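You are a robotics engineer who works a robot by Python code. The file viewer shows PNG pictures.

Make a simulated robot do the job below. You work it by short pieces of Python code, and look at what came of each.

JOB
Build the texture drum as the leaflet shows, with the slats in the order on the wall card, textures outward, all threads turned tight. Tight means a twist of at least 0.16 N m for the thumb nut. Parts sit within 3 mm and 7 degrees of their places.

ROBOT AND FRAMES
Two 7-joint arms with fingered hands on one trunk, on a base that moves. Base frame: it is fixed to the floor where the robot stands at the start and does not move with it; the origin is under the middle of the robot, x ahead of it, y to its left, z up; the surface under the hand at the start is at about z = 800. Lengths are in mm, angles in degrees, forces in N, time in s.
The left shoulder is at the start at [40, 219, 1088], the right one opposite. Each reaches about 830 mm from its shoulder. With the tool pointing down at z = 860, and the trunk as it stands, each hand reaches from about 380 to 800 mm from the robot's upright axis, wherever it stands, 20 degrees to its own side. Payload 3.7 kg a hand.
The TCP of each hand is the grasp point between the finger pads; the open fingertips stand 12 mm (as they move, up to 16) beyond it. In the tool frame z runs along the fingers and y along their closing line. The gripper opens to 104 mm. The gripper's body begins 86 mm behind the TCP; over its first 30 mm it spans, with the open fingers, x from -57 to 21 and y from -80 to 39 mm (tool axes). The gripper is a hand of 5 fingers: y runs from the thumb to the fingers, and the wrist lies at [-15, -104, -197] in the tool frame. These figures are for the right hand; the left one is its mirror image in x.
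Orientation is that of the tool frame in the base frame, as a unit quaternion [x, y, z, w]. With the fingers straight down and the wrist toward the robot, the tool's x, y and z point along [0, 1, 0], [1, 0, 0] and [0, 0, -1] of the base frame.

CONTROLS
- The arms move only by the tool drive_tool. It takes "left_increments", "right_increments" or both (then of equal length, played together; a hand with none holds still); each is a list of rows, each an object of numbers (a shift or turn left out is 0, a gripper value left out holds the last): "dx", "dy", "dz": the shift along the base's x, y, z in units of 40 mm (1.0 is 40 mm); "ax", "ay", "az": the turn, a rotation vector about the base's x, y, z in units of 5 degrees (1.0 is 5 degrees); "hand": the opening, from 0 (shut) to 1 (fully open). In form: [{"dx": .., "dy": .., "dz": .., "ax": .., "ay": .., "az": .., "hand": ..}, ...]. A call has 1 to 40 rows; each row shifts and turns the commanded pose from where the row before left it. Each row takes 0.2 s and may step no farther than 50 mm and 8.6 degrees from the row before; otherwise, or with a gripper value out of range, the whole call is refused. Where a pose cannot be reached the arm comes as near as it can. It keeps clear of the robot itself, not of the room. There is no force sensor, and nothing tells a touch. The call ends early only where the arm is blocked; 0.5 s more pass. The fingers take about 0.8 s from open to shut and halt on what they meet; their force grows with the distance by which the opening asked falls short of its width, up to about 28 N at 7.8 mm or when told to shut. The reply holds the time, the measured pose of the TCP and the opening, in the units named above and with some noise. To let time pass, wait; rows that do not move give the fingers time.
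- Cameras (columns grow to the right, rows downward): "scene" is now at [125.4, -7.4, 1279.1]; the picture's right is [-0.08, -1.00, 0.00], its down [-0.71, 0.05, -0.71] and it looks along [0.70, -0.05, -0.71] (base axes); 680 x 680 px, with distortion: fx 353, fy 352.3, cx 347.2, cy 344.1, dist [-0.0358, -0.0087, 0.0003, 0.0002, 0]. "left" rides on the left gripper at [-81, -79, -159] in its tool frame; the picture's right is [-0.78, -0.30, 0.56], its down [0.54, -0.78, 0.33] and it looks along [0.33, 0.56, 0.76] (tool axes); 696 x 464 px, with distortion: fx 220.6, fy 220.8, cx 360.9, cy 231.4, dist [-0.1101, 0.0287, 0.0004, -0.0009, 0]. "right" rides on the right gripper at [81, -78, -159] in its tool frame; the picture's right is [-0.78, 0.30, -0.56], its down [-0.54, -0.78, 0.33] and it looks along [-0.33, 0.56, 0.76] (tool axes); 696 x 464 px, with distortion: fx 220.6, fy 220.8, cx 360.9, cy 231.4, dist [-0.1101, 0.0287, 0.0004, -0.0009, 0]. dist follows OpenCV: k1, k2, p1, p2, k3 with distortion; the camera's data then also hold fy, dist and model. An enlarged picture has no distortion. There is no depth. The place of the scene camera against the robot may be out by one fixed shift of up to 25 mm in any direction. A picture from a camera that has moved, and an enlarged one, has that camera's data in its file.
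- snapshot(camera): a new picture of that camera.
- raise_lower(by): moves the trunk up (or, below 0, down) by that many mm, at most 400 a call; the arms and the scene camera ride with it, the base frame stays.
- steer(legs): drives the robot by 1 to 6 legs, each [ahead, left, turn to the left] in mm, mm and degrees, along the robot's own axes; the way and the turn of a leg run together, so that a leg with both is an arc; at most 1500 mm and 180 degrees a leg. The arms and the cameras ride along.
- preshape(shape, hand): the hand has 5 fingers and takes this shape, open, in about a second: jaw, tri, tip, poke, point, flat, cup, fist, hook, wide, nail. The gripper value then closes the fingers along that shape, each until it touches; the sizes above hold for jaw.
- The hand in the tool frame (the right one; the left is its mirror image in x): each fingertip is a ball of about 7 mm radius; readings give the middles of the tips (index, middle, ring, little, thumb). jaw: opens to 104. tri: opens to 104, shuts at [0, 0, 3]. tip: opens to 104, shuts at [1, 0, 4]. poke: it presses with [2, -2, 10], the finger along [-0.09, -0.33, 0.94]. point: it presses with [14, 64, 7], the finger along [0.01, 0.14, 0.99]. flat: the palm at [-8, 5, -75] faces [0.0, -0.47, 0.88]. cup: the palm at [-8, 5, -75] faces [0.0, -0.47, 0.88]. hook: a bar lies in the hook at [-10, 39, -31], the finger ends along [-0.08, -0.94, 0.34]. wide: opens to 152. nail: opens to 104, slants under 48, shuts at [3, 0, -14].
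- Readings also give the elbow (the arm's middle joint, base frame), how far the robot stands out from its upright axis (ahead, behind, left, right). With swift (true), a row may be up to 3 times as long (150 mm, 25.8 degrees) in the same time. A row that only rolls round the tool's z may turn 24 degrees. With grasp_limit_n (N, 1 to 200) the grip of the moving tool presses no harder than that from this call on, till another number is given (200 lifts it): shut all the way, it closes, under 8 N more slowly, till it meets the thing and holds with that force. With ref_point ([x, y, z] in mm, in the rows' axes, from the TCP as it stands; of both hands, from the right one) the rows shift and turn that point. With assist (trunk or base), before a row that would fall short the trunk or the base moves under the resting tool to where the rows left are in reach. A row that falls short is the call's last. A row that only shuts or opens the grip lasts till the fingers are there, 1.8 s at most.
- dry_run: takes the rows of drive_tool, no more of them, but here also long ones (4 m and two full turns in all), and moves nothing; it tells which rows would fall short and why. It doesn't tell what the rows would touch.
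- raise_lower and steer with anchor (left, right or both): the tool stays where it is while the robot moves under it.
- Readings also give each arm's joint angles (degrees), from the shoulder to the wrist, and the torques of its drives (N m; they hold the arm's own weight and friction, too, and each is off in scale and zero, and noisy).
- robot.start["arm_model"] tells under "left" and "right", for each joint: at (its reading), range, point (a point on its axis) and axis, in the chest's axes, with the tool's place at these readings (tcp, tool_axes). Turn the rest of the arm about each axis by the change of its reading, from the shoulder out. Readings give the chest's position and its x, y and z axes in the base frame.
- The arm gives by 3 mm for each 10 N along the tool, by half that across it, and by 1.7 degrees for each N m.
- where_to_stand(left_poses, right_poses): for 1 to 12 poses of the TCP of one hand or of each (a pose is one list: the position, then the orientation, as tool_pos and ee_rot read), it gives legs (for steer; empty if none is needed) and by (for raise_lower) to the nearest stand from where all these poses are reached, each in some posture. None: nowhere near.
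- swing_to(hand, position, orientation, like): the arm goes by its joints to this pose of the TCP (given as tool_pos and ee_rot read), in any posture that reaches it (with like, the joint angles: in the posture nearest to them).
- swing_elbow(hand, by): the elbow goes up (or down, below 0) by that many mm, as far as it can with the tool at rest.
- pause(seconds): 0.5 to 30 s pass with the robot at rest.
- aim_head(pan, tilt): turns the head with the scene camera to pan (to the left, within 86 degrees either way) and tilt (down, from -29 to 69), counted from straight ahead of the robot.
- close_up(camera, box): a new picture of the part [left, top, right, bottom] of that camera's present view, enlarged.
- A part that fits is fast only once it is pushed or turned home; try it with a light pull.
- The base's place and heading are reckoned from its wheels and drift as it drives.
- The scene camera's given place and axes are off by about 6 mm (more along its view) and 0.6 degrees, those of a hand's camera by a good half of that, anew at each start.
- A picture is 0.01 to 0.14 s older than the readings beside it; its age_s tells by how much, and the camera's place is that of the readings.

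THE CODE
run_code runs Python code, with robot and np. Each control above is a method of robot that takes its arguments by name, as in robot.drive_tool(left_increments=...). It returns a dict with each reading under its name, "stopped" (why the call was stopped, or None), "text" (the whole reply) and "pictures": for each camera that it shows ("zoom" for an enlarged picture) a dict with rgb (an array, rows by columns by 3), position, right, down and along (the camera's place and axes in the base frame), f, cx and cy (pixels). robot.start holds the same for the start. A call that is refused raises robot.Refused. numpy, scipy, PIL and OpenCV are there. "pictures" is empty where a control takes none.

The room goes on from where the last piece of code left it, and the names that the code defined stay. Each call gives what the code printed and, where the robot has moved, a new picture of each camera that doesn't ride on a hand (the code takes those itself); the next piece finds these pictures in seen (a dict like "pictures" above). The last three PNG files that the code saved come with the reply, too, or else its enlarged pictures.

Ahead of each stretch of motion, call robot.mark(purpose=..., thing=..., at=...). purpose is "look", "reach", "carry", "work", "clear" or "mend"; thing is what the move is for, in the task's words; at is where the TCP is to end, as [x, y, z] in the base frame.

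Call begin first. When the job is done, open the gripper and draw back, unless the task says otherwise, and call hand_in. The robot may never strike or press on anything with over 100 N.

Request:
begin()

```text
The code runs in /workdir/runs/start0.
t: 0.0
left_tool_pos: [443.0, 228.6, 1132.9]
left_ee_rot: [0.707, 0.708, -0.001, 0.0]
left_width: 103.7
left_shape: jaw
left_fingertips: [[-6.8, 57.8, 3.0], [10.8, 59.2, 4.0], [28.1, 60.1, 0.2], [42.6, 56.2, -19.3], [0.0, -59.1, 2.4]]
left_joint angles: [101.4, 49.7, -53.3, 109.5, 79.4, -110.6, 52.7]
left_joint torques: [10.4, -0.7, 5.42, -2.25, -0.48, 0.79, 0.04]
left_elbow: [251.1, 451.3, 1142.4]
right_tool_pos: [564.0, -172.3, 1138.2]
right_ee_rot: [0.707, 0.708, -0.001, -0.001]
right_width: 103.8
right_shape: jaw
right_fingertips: [[6.2, 58.0, 3.4], [-10.6, 59.5, 4.1], [-27.7, 58.6, 0.1], [-42.9, 56.5, -19.1], [-0.3, -59.3, 1.7]]
right_joint angles: [106.8, 33.3, -67.4, 82.2, -108.3, 98.2, -135.8]
right_joint torques: [16.28, -0.82, 4.53, 0.97, -0.38, -0.65, 0.09]
right_elbow: [302.2, -378.0, 1175.1]
trunk travel left (down, up): [-325.0, 146.0]
robot x, y, heading: [0.5, -0.9, 0.2]
stands out: [640.0, 386.0, 529.0, 455.0]
chest position: [2.6, 1.1, 1086.6]
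chest axes: [[1.0, 0.0, -0.0021], [0.0, 1.0, -0.0004], [0.0021, 0.0004, 1.0]]
head pan, tilt: [-4.4, 45.0]
at 0 s; pictures: scene
```

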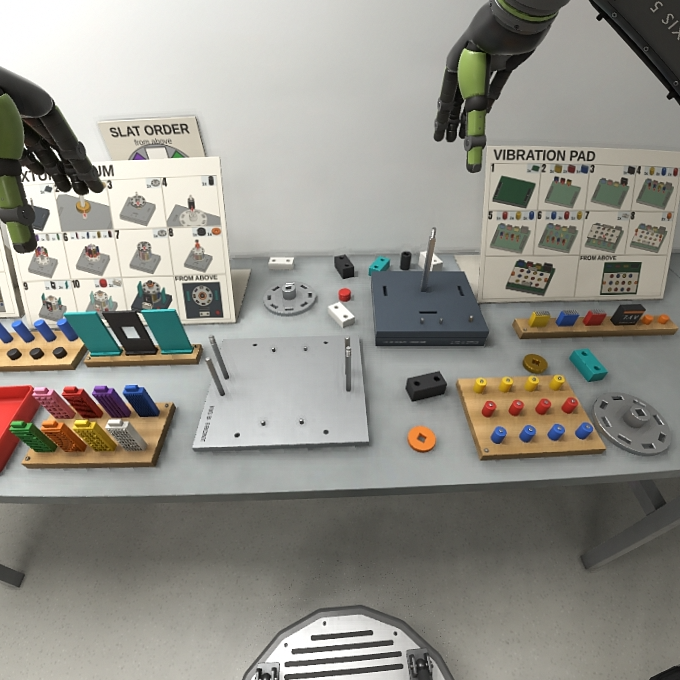

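```python
from PIL import Image
import cv2, json
print(robot.start.keys())
print(json.dumps(robot.start['arm_model'], default=str))
def save(p,name):
    Image.fromarray(p['rgb']).save(name)
def zoom(cam,box,name):
    r=robot.close_up(camera=cam,box=box)
    p=r['pictures']['zoom']
    save(p,name)
    return p
p=zoom('scene',[0,140,240,340],'a.png'); print(p['rgb'].shape, {k:v for k,v in p.items() if k!='rgb'})
p=zoom('scene',[90,100,210,190],'b.png')
r=robot.snapshot(camera='left'); save(r['pictures']['left'],'c.png'); print({k:v for k,v in r['pictures']['left'].items() if k!='rgb'})
```

```text
dict_keys(['stopped', 'text', 't', 'left_tool_pos', 'left_ee_rot', 'left_width', 'left_shape', 'left_fingertips', 'left_joint angles', 'left_joint torques', 'left_elbow', 'right_tool_pos', 'right_ee_rot', 'right_width', 'right_shape', 'right_fingertips', 'right_joint angles', 'right_joint torques', 'right_elbow', 'trunk travel left (down, up)', 'robot x, y, heading', 'stands out', 'chest position', 'chest axes', 'head pan, tilt', 'pictures', 'arm_model'])
{"left": {"at": [101.43, 49.66, -53.31, 109.52, 79.43, -110.58, 52.68], "range": [[-66.0, 170.0], [-23.0, 147.0], [-147.0, 147.0], [2.0, 144.0], [-164.0, 164.0], [-115.0, 115.0], [-172.0, 172.0]], "point": [[37.8, 150.2, 0.7], [37.8, 218.7, 0.7], [98.1, 291.3, 13.1], [248.5, 450.1, 56.1], [286.2, 391.3, 121.7], [333.9, 243.1, 245.8], [367.1, 243.1, 202.0]], "axis": [[0.0, -1.0, -0.0004], [-0.2002, -0.0004, 0.9798], [-0.6342, -0.7622, -0.1299], [0.6067, -0.3865, -0.6947], [-0.2398, 0.7442, -0.6234], [-0.6337, -0.6065, -0.4802], [-0.6043, 0.0005, 0.7968]], "slides": [false, false, false, false, false, false, false], "tcp": [438.9, 228.0, 48.9], "tool_axes": [[0.0002, 1.0, -0.0005], [1.0, -0.0002, 0.0031], [0.0031, -0.0005, -1.0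]]}, "right": {"at": [106.81, 33.32, -67.43, 82.18, -108.32, 98.24, -135.85], "range": [[-66.0, 170.0], [-23.0, 147.0], [-147.0, 147.0], [2.0, 144.0], [-164.0, 164.0], [-115.0, 115.0], [-172.0, 172.0]], "point": [[37.8, -151.0, 0.6], [37.8, -219.6, 0.6], [113.8, -271.8, 23.7], [298.8, -378.4, 88.0], [358.5, -326.8, 142.3], [453.9, -189.5, 250.5], [487.1, -189.5, 206.7]], "axis": [[0.0, -1.0, -0.0004], [0.2912, 0.0004, -0.9567], [0.7994, -0.5495, 0.2431], [-0.4706, -0.321, 0.8219], [0.4789, 0.6894, 0.5435], [-0.5556, 0.7173, -0.4204], [0.6041, 0.0009, -0.7969]], "slides": [false, false, false, false, false, false, false], "tcp": [558.8, -174.4, 53.6], "tool_axes": [[-0.0007, 1.0, 0.0006], [1.0, 0.0007, 0.0028], [0.0028, 0.0006, -1.0]]}}
(680, 680, 3) {'position': array([ 125.4,   -7.4, 1279.1]), 'right': array([-7.660e-02, -9.971e-01,  5.000e-04]), 'down': array([-0.707 ,  0.0539, -0.7051]), 'along': array([ 0.703 , -0.0544, -0.7091]), 'f': 895.1, 'cx': 952.6, 'cy': 625.9, 'age_s': 0.049}
{'position': array([ 365.1,  149.9, 1291.7]), 'right': array([-0.2965, -0.7771, -0.5551]), 'down': array([-0.7773,  0.5341, -0.3325]), 'along': array([ 0.555 ,  0.3328, -0.7624]), 'f': 220.6, 'cx': 360.9, 'cy': 231.4, 'fy': 220.8, 'dist': array([-0.1101,  0.0287,  0.0004, -0.0009,  0.    ]), 'model': 'radial', 'age_s': 0.027}
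at 0 s; pictures: a.png, b.png, c.png
```

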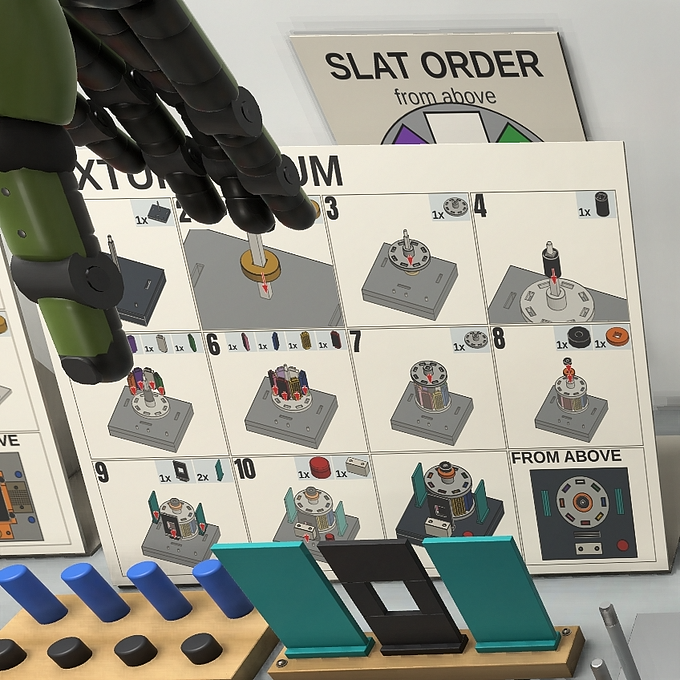

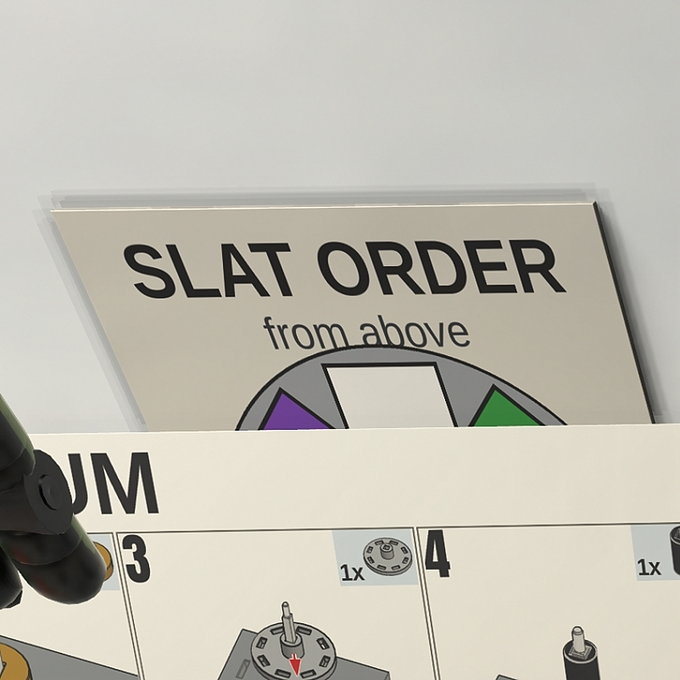

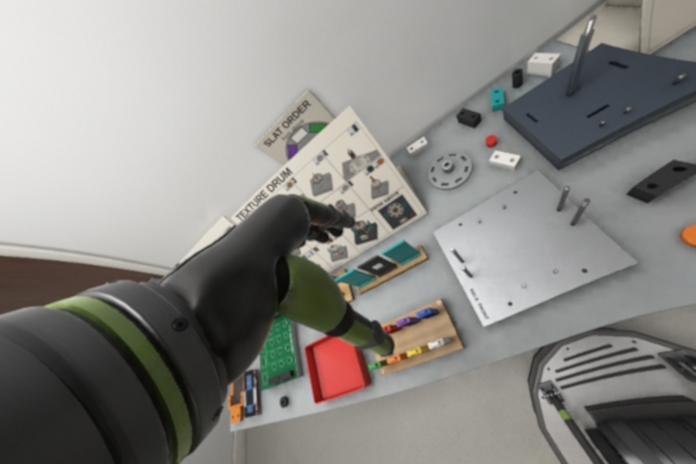

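```python
p=zoom('scene',[100,170,230,270],'a.png')
p=zoom('scene',[110,225,235,325],'b.png')
p=zoom('scene',[10,225,130,325],'c.png')
```

```text
at 0 s; pictures: a.png, b.png, c.png
```

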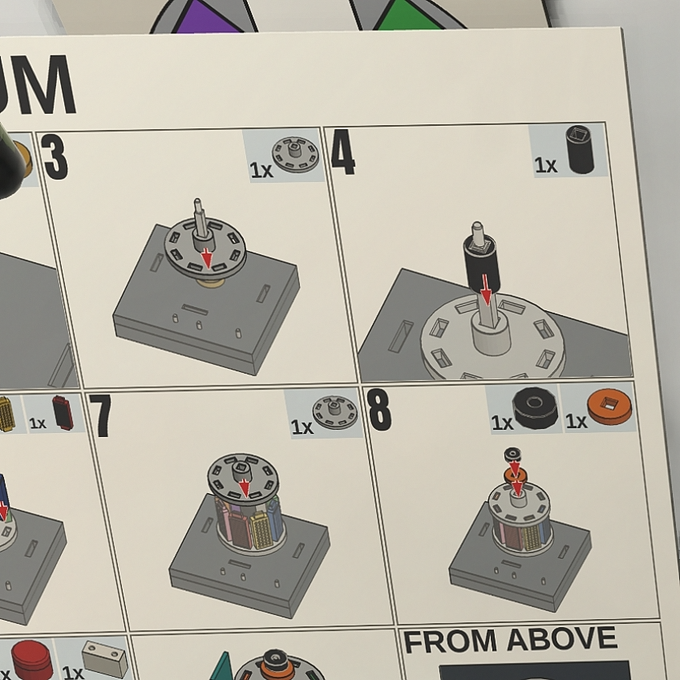

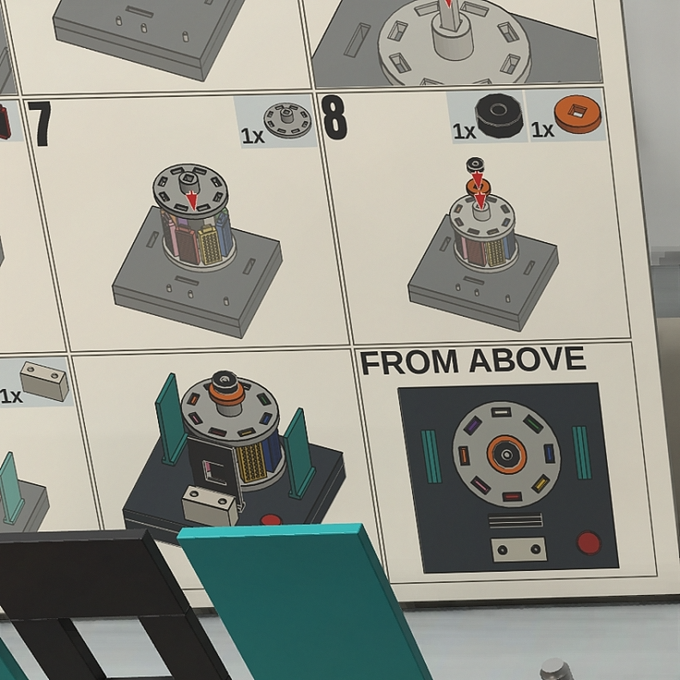

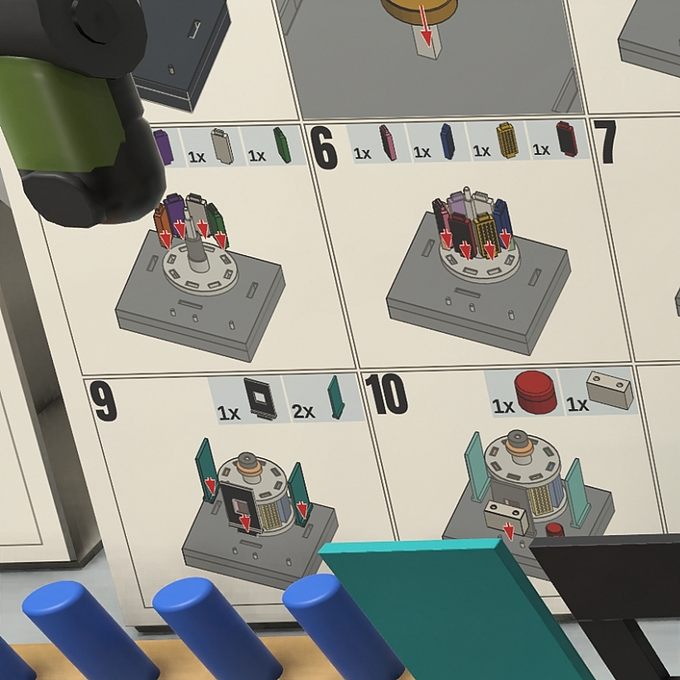

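```python
p=zoom('scene',[250,210,500,360],'a.png')
p=zoom('scene',[390,290,680,480],'b.png')
p=zoom('scene',[0,290,220,480],'c.png')
```

```text
at 0 s; pictures: a.png, b.png, c.png
```

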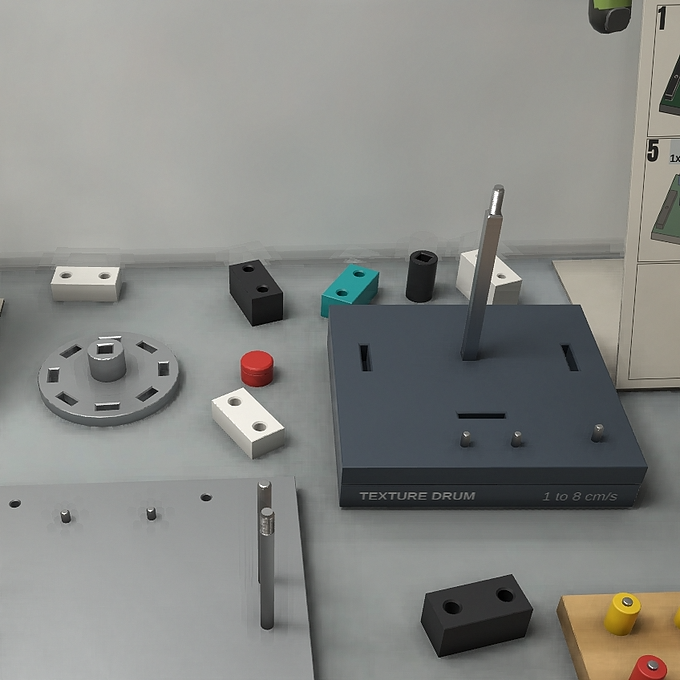

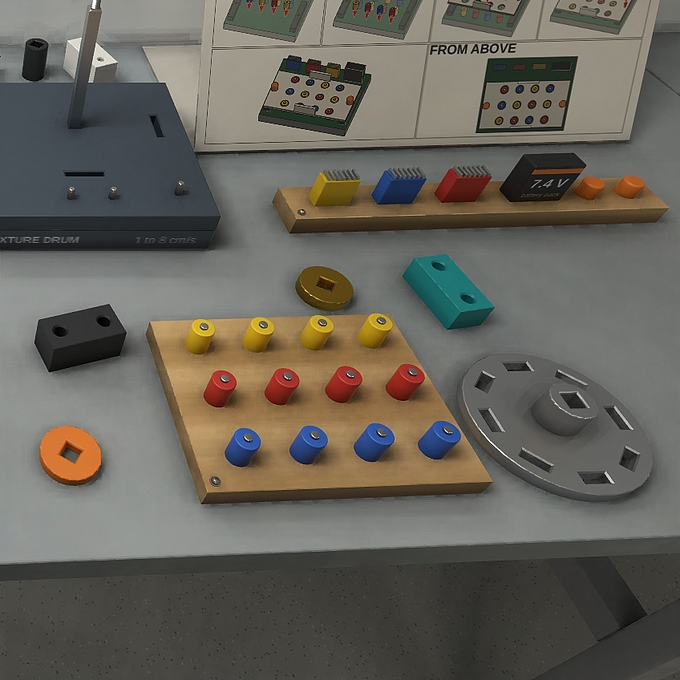

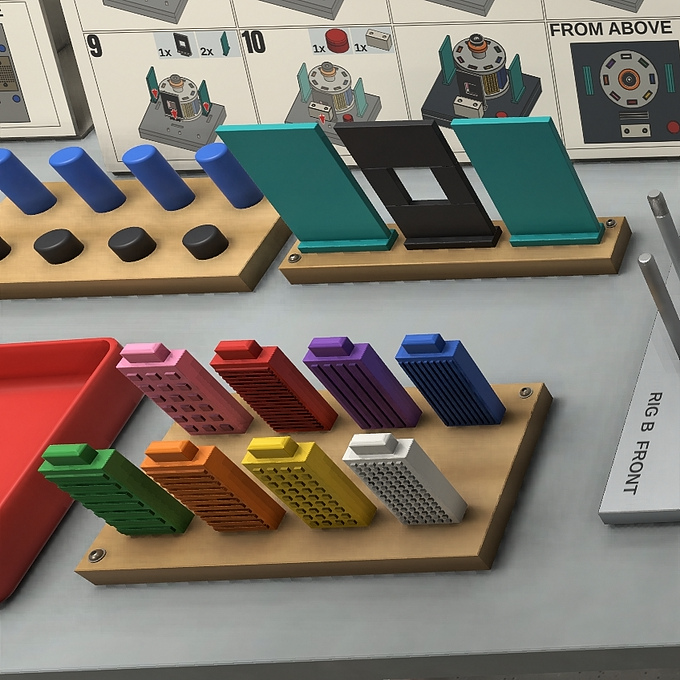

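```python
r=robot.snapshot(camera='right'); save(r['pictures']['right'],'a.png')
p=zoom('left',[245,80,365,180],'b.png')
p=zoom('left',[220,290,400,440],'c.png')
```

```text
at 0 s; pictures: a.png, b.png, c.png
```

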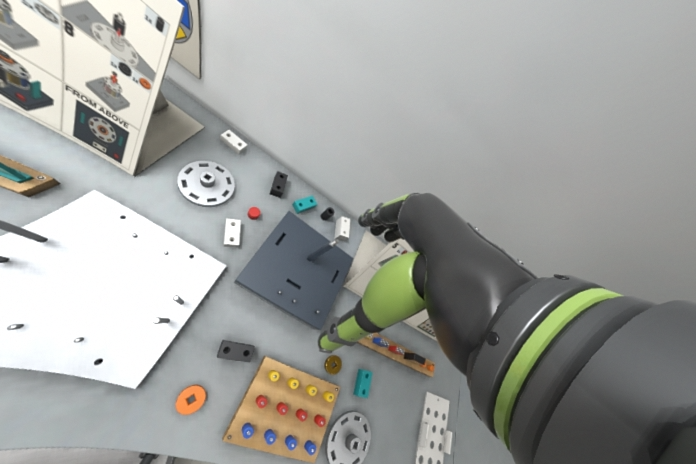

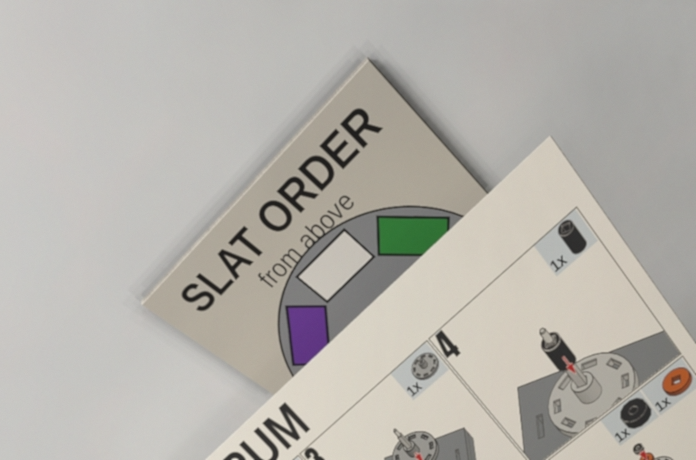

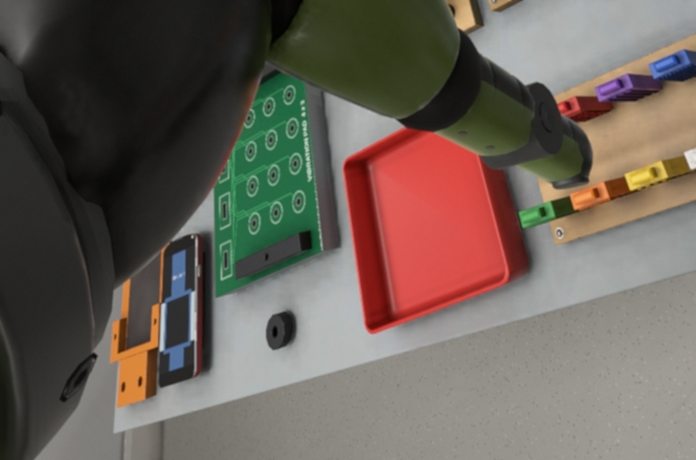

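```python
p=zoom('right',[130,0,250,90],'a.png')
p=zoom('scene',[175,272,232,322],'b.png')
p=zoom('scene',[120,270,185,325],'c.png')
```

```text
at 0 s; pictures: a.png, b.png, c.png
```

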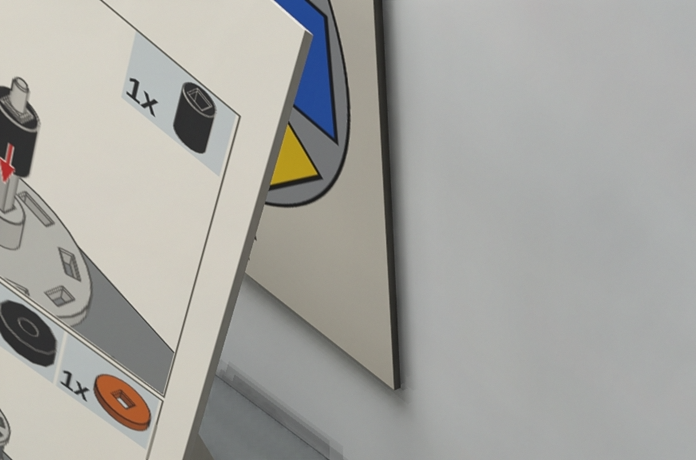

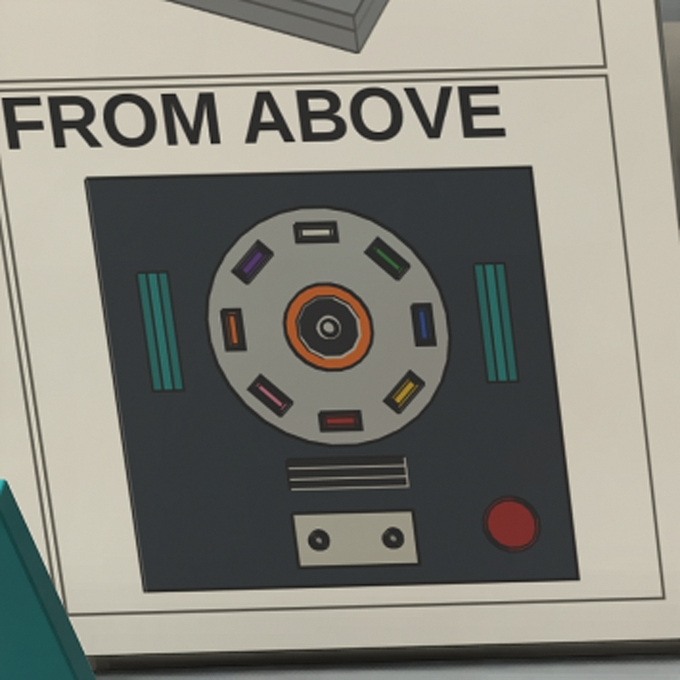

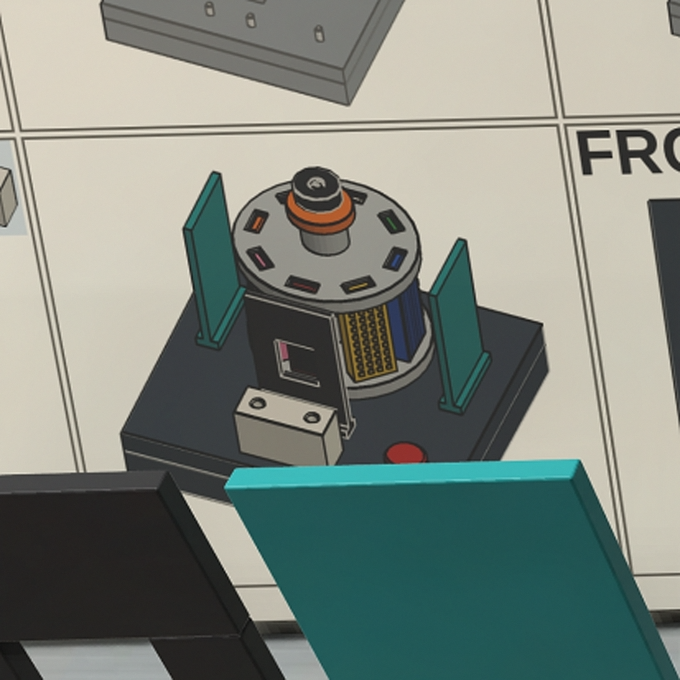

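```python
import time, pickle
from scipy.spatial.transform import Rotation as Rot
from scipy.optimize import least_squares
np.set_printoptions(precision=2, suppress=True, linewidth=160)
def camR(p): return np.array([p['right'],p['down'],p['along']],float)  # rows
def ray_cam(p,uv):
    uv=np.atleast_2d(np.array(uv,float))
    K=np.array([[p['f'],0,p['cx']],[0,p.get('fy',p['f']),p['cy']],[0,0,1]])
    d=p.get('dist',None)
    if d is None: 
        x=(uv[:,0]-p['cx'])/p['f']; y=(uv[:,1]-p['cy'])/p.get('fy',p['f'])
    else:
        n=cv2.undistortPointsIter(uv.reshape(-1,1,2),K,np.array(d,float),None,None,(3,100,1e-9)).reshape(-1,2); x,y=n[:,0],n[:,1]
    return np.stack([x,y,np.ones_like(x)],1)
def ray(p,uv):
    return ray_cam(p,uv)@camR(p)
def onz(p,uv,z):
    d=ray(p,uv); o=np.array(p['position'],float)
    t=(z-o[2])/d[:,2]
    return (o+d*t[:,None]).squeeze()
def proj(p,X):
    X=np.atleast_2d(np.array(X,float)); c=(X-np.array(p['position']))@camR(p).T
    x=c[:,0]/c[:,2]; y=c[:,1]/c[:,2]
    d=p.get('dist',None)
    if d is not None:
        k1,k2,p1,p2,k3=d; r2=x*x+y*y; s=1+k1*r2+k2*r2*r2+k3*r2**3
        x,y=x*s+2*p1*x*y+p2*(r2+2*x*x), y*s+p1*(r2+2*y*y)+2*p2*x*y
    return np.stack([p['f']*x+p['cx'],p.get('fy',p['f'])*y+p['cy']],1).squeeze()
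def tri(obs):
    A=np.zeros((3,3)); b=np.zeros(3)
    for p,uv in obs:
        d=ray(p,uv)[0]; d/=np.linalg.norm(d); M=np.eye(3)-np.outer(d,d); A+=M; b+=M@np.array(p['position'])
    X=np.linalg.solve(A,b)
    res=[]
    for p,uv in obs:
        d=ray(p,uv)[0]; d/=np.linalg.norm(d); v=X-np.array(p['position']); res.append(np.linalg.norm(v-d*(v@d)))
    return X,np.array(res)
S0=robot.snapshot(camera='scene')['pictures']['scene']
L0=robot.snapshot(camera='left')['pictures']['left']
R0=robot.snapshot(camera='right')['pictures']['right']
print({k:v for k,v in S0.items() if k!='rgb'})
print(robot.snapshot(camera='scene').keys())
for n,s,l,r_ in [('red',(345,292),(491,139),(254,212)),('disc1',(289,286),(450,162),(208,178)),('shafttip',(434,228),(593,17),(337,241)),('orange',(422,437),None,(191,399))]:
    o=[(S0,s),(R0,r_)]+([(L0,l)] if l else [])
    print(n,tri(o), tri(o[1:]) if l else '')
for n,s in dict(brass=(535,362),disc2=(636,415),spacer=(406,259),w1=(281,262),w2=(341,312),green=(22,425),blue=(133,388),teal=(160,353),base_fl=(376,338)).items():
    print(n,onz(S0,s,810))
print('nut',onz(L0,(285,402),810))
```

```text
{'position': array([ 125.4,   -7.4, 1279.1]), 'right': array([-0.08, -1.  ,  0.  ]), 'down': array([-0.71,  0.05, -0.71]), 'along': array([ 0.7 , -0.05, -0.71]), 'f': 353.0, 'cx': 347.2, 'cy': 344.1, 'fy': 352.3, 'dist': array([-0.04, -0.01,  0.  ,  0.  ,  0.  ]), 'model': 'radial', 'age_s': 0.049}
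dict_keys(['stopped', 'text', 'taken', 'pictures'])
red (array([707.89, -43.52, 835.65]), array([7.6 , 3.35, 7.98])) (array([715.94, -43.25, 816.63]), array([1.74, 1.74]))
disc1 (array([705.11,  64.13, 858.45]), array([6.51, 5.01, 6.85])) (array([713.87,  65.96, 838.73]), array([0.57, 0.57]))
shafttip (array([ 669.99, -192.14,  989.71]), array([8.66, 2.86, 8.09])) (array([ 677.61, -196.72,  974.75]), array([2.01, 2.01]))
orange (array([ 376.97, -132.2 ,  828.67]), array([2.06, 2.06])) 
brass [ 519.29 -377.59  810.  ]
disc2 [ 395.07 -493.17  810.  ]
spacer [ 876.45 -211.45  810.  ]
w1 [886.24  96.6  810.  ]
w2 [684.67 -37.8  810.  ]
green [449.56 483.53 810.  ]
blue [513.57 325.78 810.  ]
teal [593.7  303.36 810.  ]
base_fl [602.68 -99.42 810.  ]
nut [376.04 764.29 810.  ]
at 0 s; pictures: none, as the robot has not moved
```

```python
# keep sharp enlarged views of the present stand for calibration first
def Z(cam,c,h=None):
    W,H=(680,680) if cam=='scene' else (696,464)
    if h is None: h=W/12
    hv=h*H/W
    x0=min(max(c[0]-h,0),W-2*h); y0=min(max(c[1]-hv,0),H-2*hv)
    r=robot.close_up(camera=cam,box=[x0,y0,x0+2*h,y0+2*hv])
    return r['pictures']['zoom']
V0={}
for n,c in dict(shaft=(432,258),base=(428,312),disc1=(300,295),brass=(560,365),disc2=(625,420),orange=(424,410),rigl=(240,385),rigr=(330,390),blocks=(370,270),rhand=(465,130),lhand=(57,200),rack1=(57,420),rack2=(120,420)).items():
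    V0[n]=Z('scene',c)
robot.mark(purpose='look',thing='thumb nut and the left end of the table',at=[443,229,1133])
r=robot.aim_head(pan=55,tilt=45)
print(r['text'])
```

```text
t: 1.7
left_tool_pos: [442.9, 228.7, 1132.7]
left_ee_rot: [0.707, 0.708, -0.001, 0.0]
left_width: 103.7
left_shape: jaw
left_fingertips: [[-6.8, 57.8, 3.0], [10.8, 59.2, 4.0], [28.1, 60.1, 0.2], [42.6, 56.2, -19.3], [0.0, -59.1, 2.4]]
left_joint angles: [101.4, 49.7, -53.3, 109.5, 79.5, -110.6, 52.7]
left_joint torques: [9.95, -0.52, 5.06, -2.25, -0.47, 0.84, 0.03]
left_elbow: [250.9, 451.7, 1139.9]
right_tool_pos: [564.0, -172.1, 1138.1]
right_ee_rot: [0.707, 0.708, -0.001, -0.001]
right_width: 103.8
right_shape: jaw
right_fingertips: [[6.2, 58.0, 3.4], [-10.6, 59.5, 4.1], [-27.7, 58.6, 0.1], [-42.9, 56.5, -19.1], [-0.3, -59.3, 1.7]]
right_joint angles: [106.8, 33.3, -67.5, 82.1, -108.3, 98.3, -135.9]
right_joint torques: [16.42, -1.42, 4.68, 0.78, -0.43, -0.65, 0.09]
right_elbow: [302.2, -378.0, 1175.1]
trunk travel left (down, up): [-325.0, 146.0]
robot x, y, heading: [0.5, -0.9, 0.2]
stands out: [640.0, 386.0, 529.0, 454.0]
chest position: [2.6, 1.1, 1086.6]
chest axes: [[1.0, 0.0, -0.002], [0.0, 1.0, -0.0004], [0.002, 0.0004, 1.0]]
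head pan, tilt: [54.9, 45.0]
at 2 s; pictures: scene, 031_zoom.png, 032_zoom.png, 033_zoom.png
```

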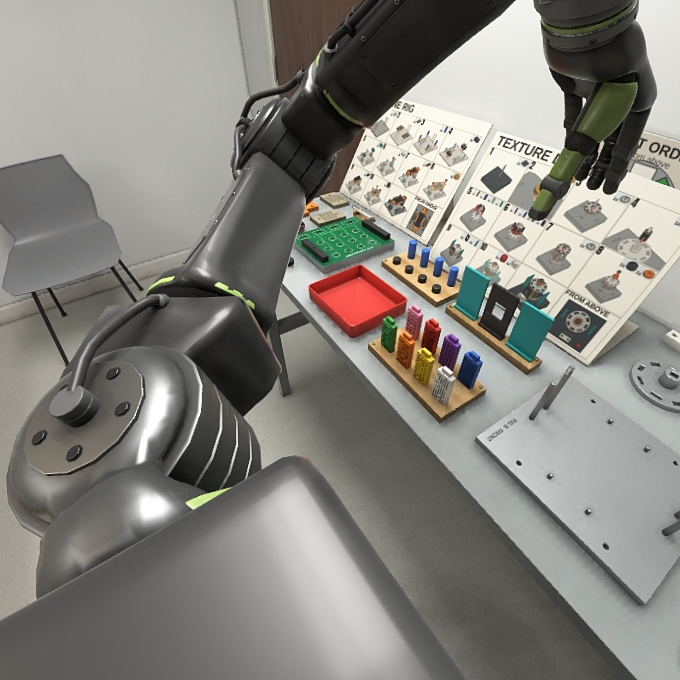

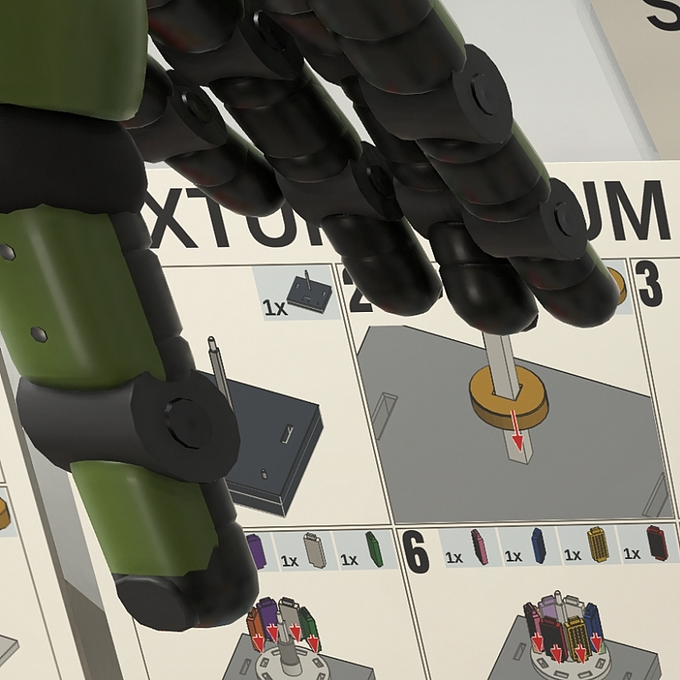

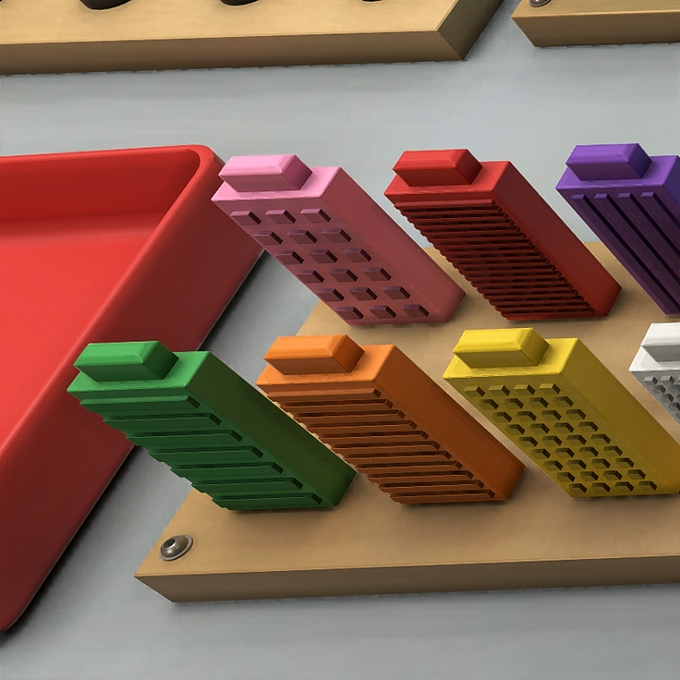

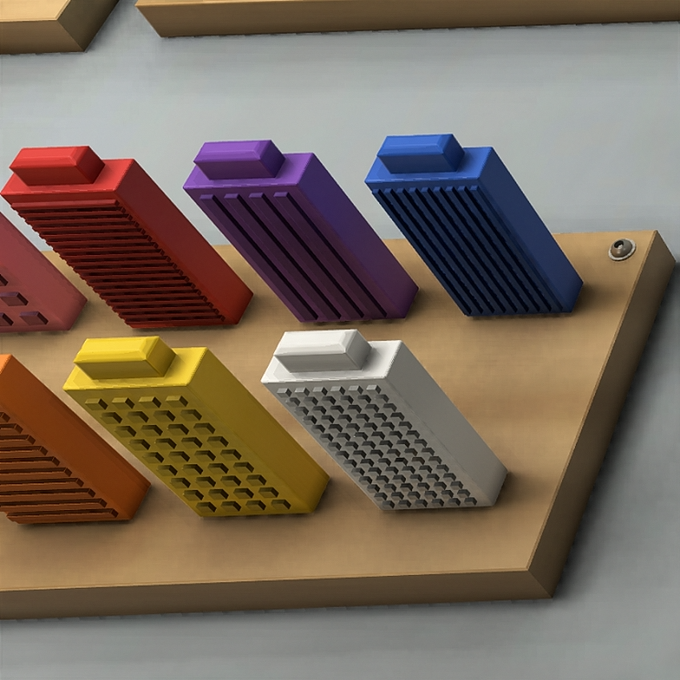

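```python
S1=seen['scene']; print({k:v for k,v in S1.items() if k!='rgb'})
V1={}
for n,c in dict(rack=(432,360),guards=(505,310),disc1=(640,385),rigl=(530,410),lhand=(580,170)).items():
    V1[n]=Z('scene',c)
p=zoom('scene',[260,180,400,320],'a.png')
p=zoom('scene',[450,130,610,290],'b.png')
p=zoom('left',[227,363,343,440],'c.png')
```

```text
{'position': array([  81.8,   84.9, 1279.1]), 'right': array([ 0.82, -0.57, -0.  ]), 'down': array([-0.41, -0.58, -0.71]), 'along': array([ 0.4 ,  0.58, -0.71]), 'f': 353.0, 'cx': 347.2, 'cy': 344.1, 'fy': 352.3, 'dist': array([-0.04, -0.01,  0.  ,  0.  ,  0.  ]), 'model': 'radial', 'age_s': 0.036}
at 2 s; pictures: a.png, b.png, c.png
```

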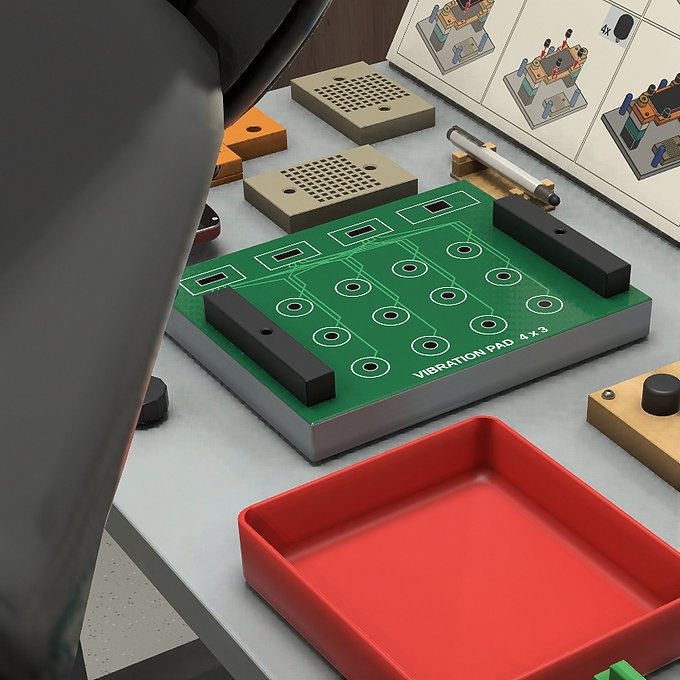

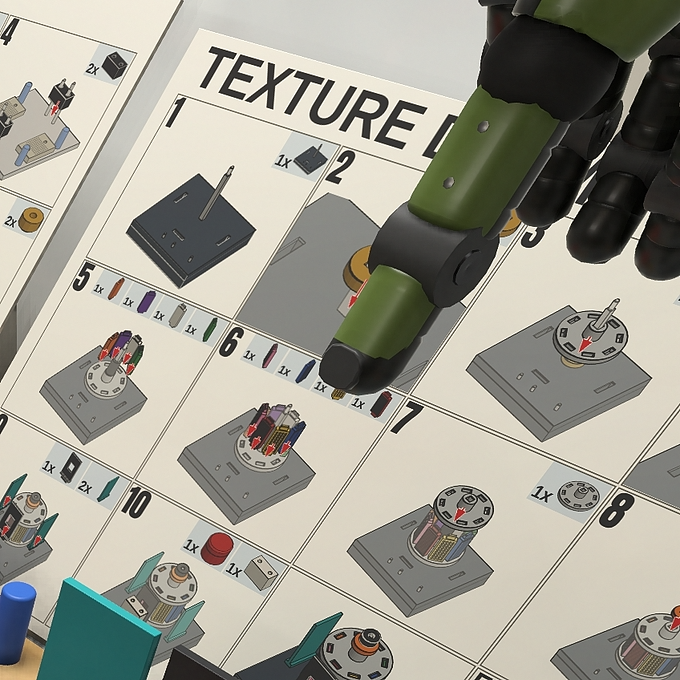

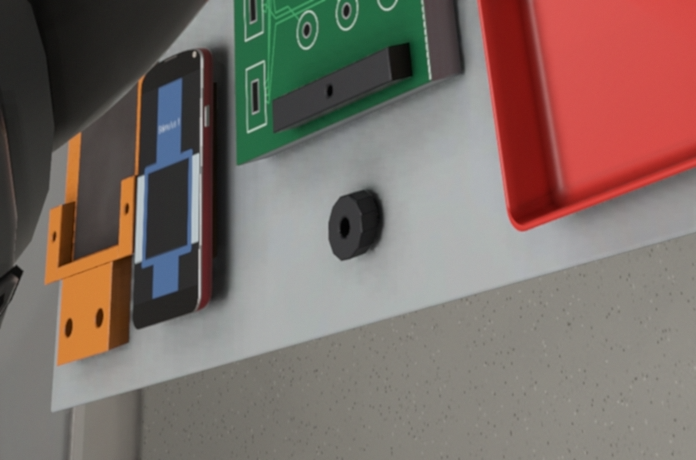

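```python
for i in range(3):
    for c in ['left','right','scene']:
        p=robot.snapshot(camera=c)['pictures'][c]; print(c,p['position'],np.round(p['along']*1000,1))
VL={};VR={}
for n,c in dict(shaft=(585,55),base=(625,120),disc1=(465,160),rigl=(470,250),rigl2=(500,300),rigr=(590,230),blocks=(510,85),rack=(420,330),guards=(385,265),leaf=(370,190),leaf2=(330,170)).items():
    VL[n]=Z('left',c)
for n,c in dict(shaft=(320,245),base=(290,295),disc1=(215,190),rigl=(58,240),rigl2=(70,345),rigr=(170,290),rigb=(140,225),blocks=(290,200),brass=(340,370),disc2=(345,430),orange=(205,385),guards=(58,170),leaf=(100,125),leaf2=(100,60)).items():
    VR[n]=Z('right',c)
def mont(ps,name,cols=2):
    ims=[p['rgb'] if isinstance(p,dict) else p for p in ps]
    h=max(i.shape[0] for i in ims); w=max(i.shape[1] for i in ims)
    rows=(len(ims)+cols-1)//cols
    M=np.zeros((rows*h,cols*w,3),np.uint8)
    for k,i in enumerate(ims): M[(k//cols)*h:(k//cols)*h+i.shape[0],(k%cols)*w:(k%cols)*w+i.shape[1]]=i
    Image.fromarray(M).save(name)
mont([V0['shaft'],V0['base']],'a.png')
mont([VL['shaft'],VL['base'],VL['disc1'],VL['blocks']],'b.png')
mont([VR['shaft'],VR['base'],VR['disc1'],VR['brass']],'c.png')
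```

```text
left [ 365.2  150.1 1291.6] [ 554.2  332.5 -763.1]
right [ 486.7  -91.5 1298.4] [ 553.9 -334.3 -762.6]
scene [  81.8   84.9 1279.1] [ 404.4  578.1 -708.7]
left [ 365.2  150.1 1291.6] [ 554.2  332.5 -763.1]
right [ 486.7  -91.5 1298.4] [ 553.9 -334.3 -762.6]
scene [  81.8   84.9 1279.1] [ 404.4  578.1 -708.7]
left [ 365.2  150.1 1291.6] [ 554.2  332.5 -763.1]
right [ 486.7  -91.5 1298.4] [ 553.9 -334.3 -762.6]
scene [  81.8   84.9 1279.1] [ 404.4  578.1 -708.7]
at 2 s; pictures: a.png, b.png, c.png
```

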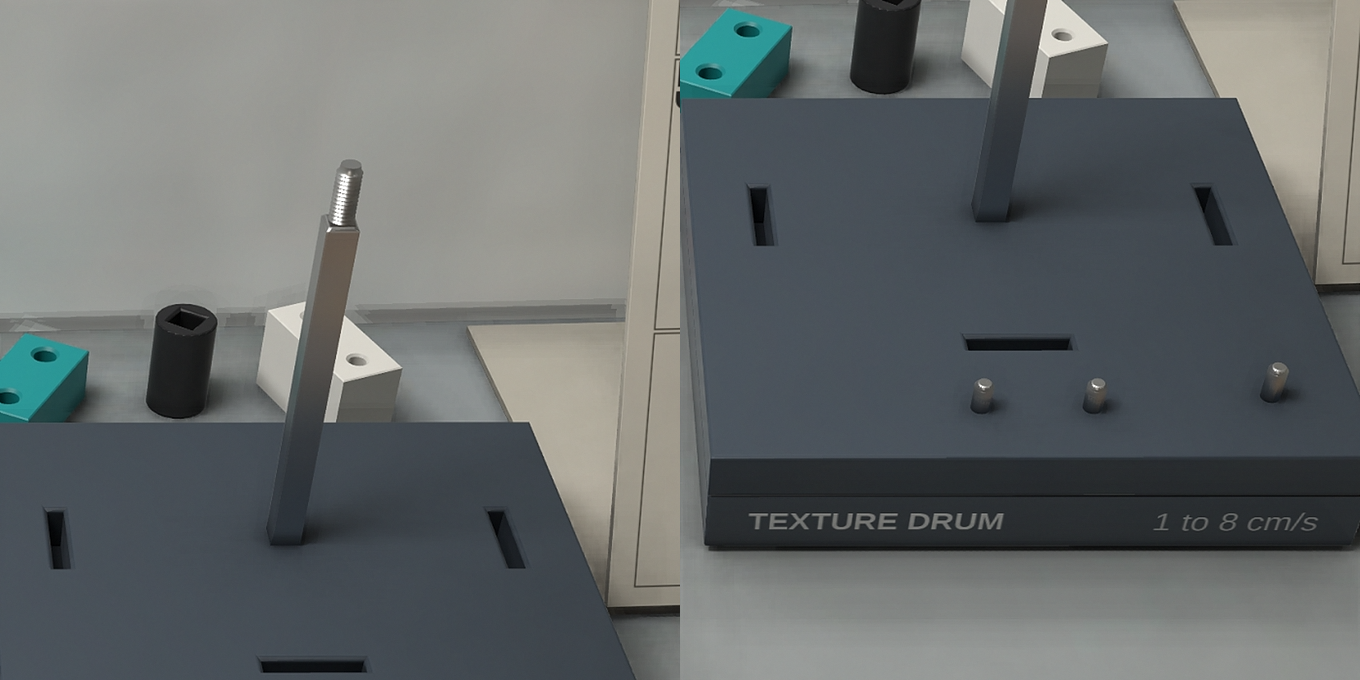

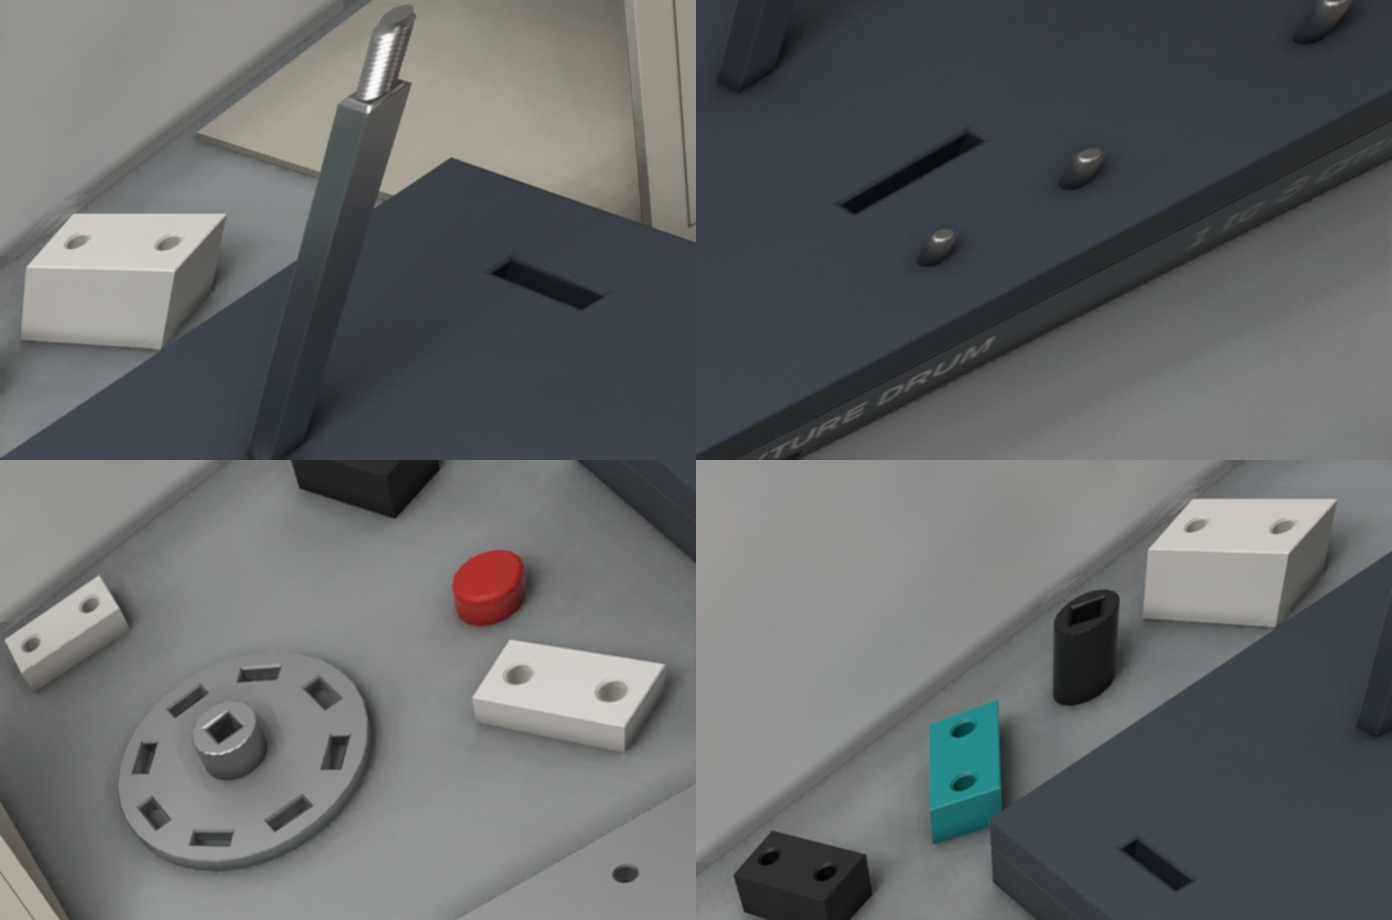

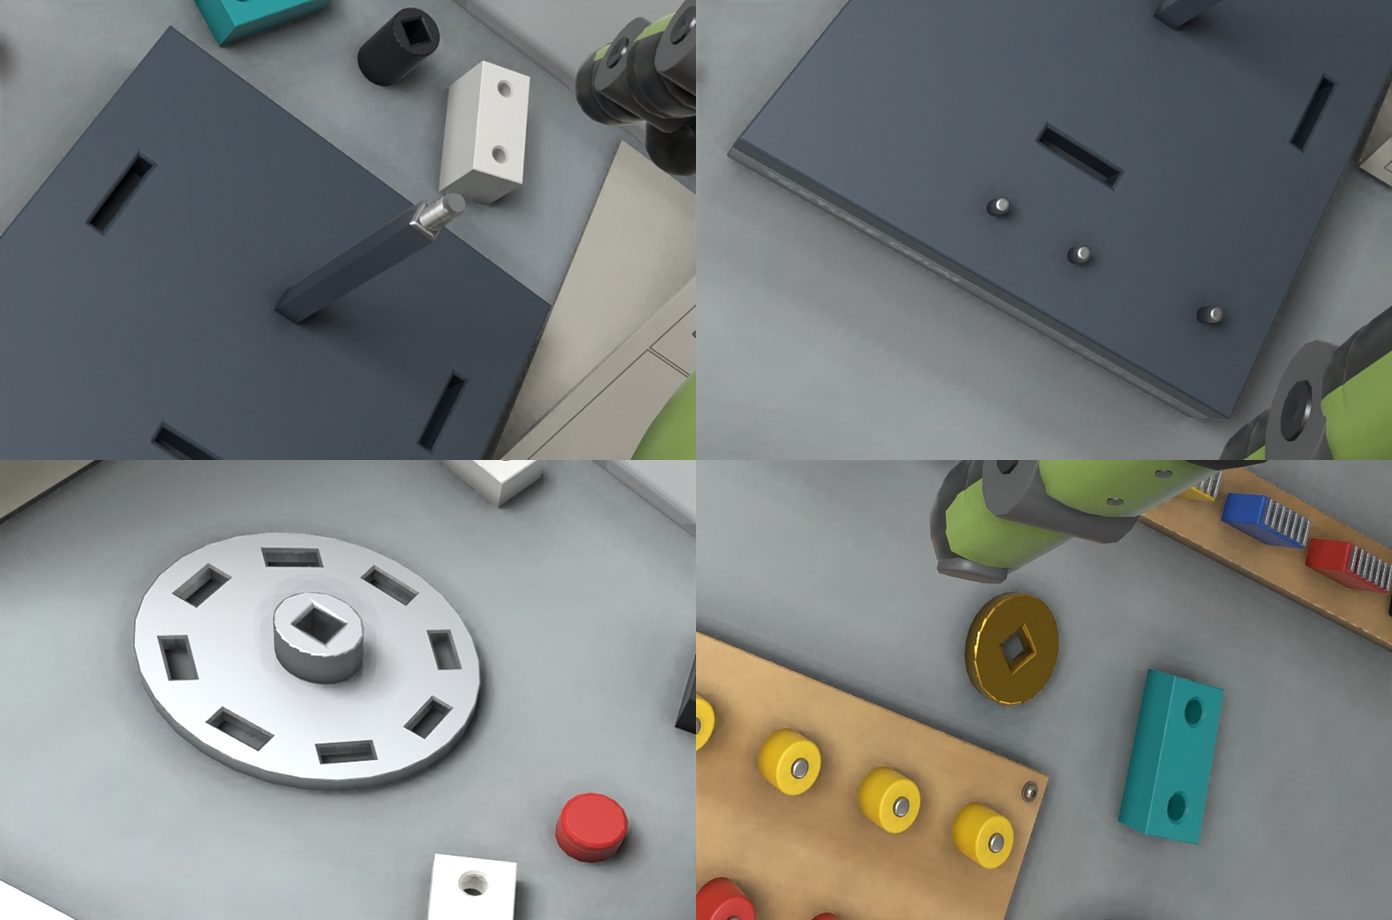

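```python
mont([V0['disc1'],V0['brass'],V0['rigl'],V0['rigr']],'a.png')
mont([VL['rigl'],VL['rigl2'],VL['rigr'],VL['rack'],VL['guards'],VL['leaf']],'b.png')
mont([VR['rigl'],VR['rigl2'],VR['rigr'],VR['orange'],VR['guards'],VR['leaf']],'c.png')
```

```text
at 2 s; pictures: a.png, b.png, c.png
```

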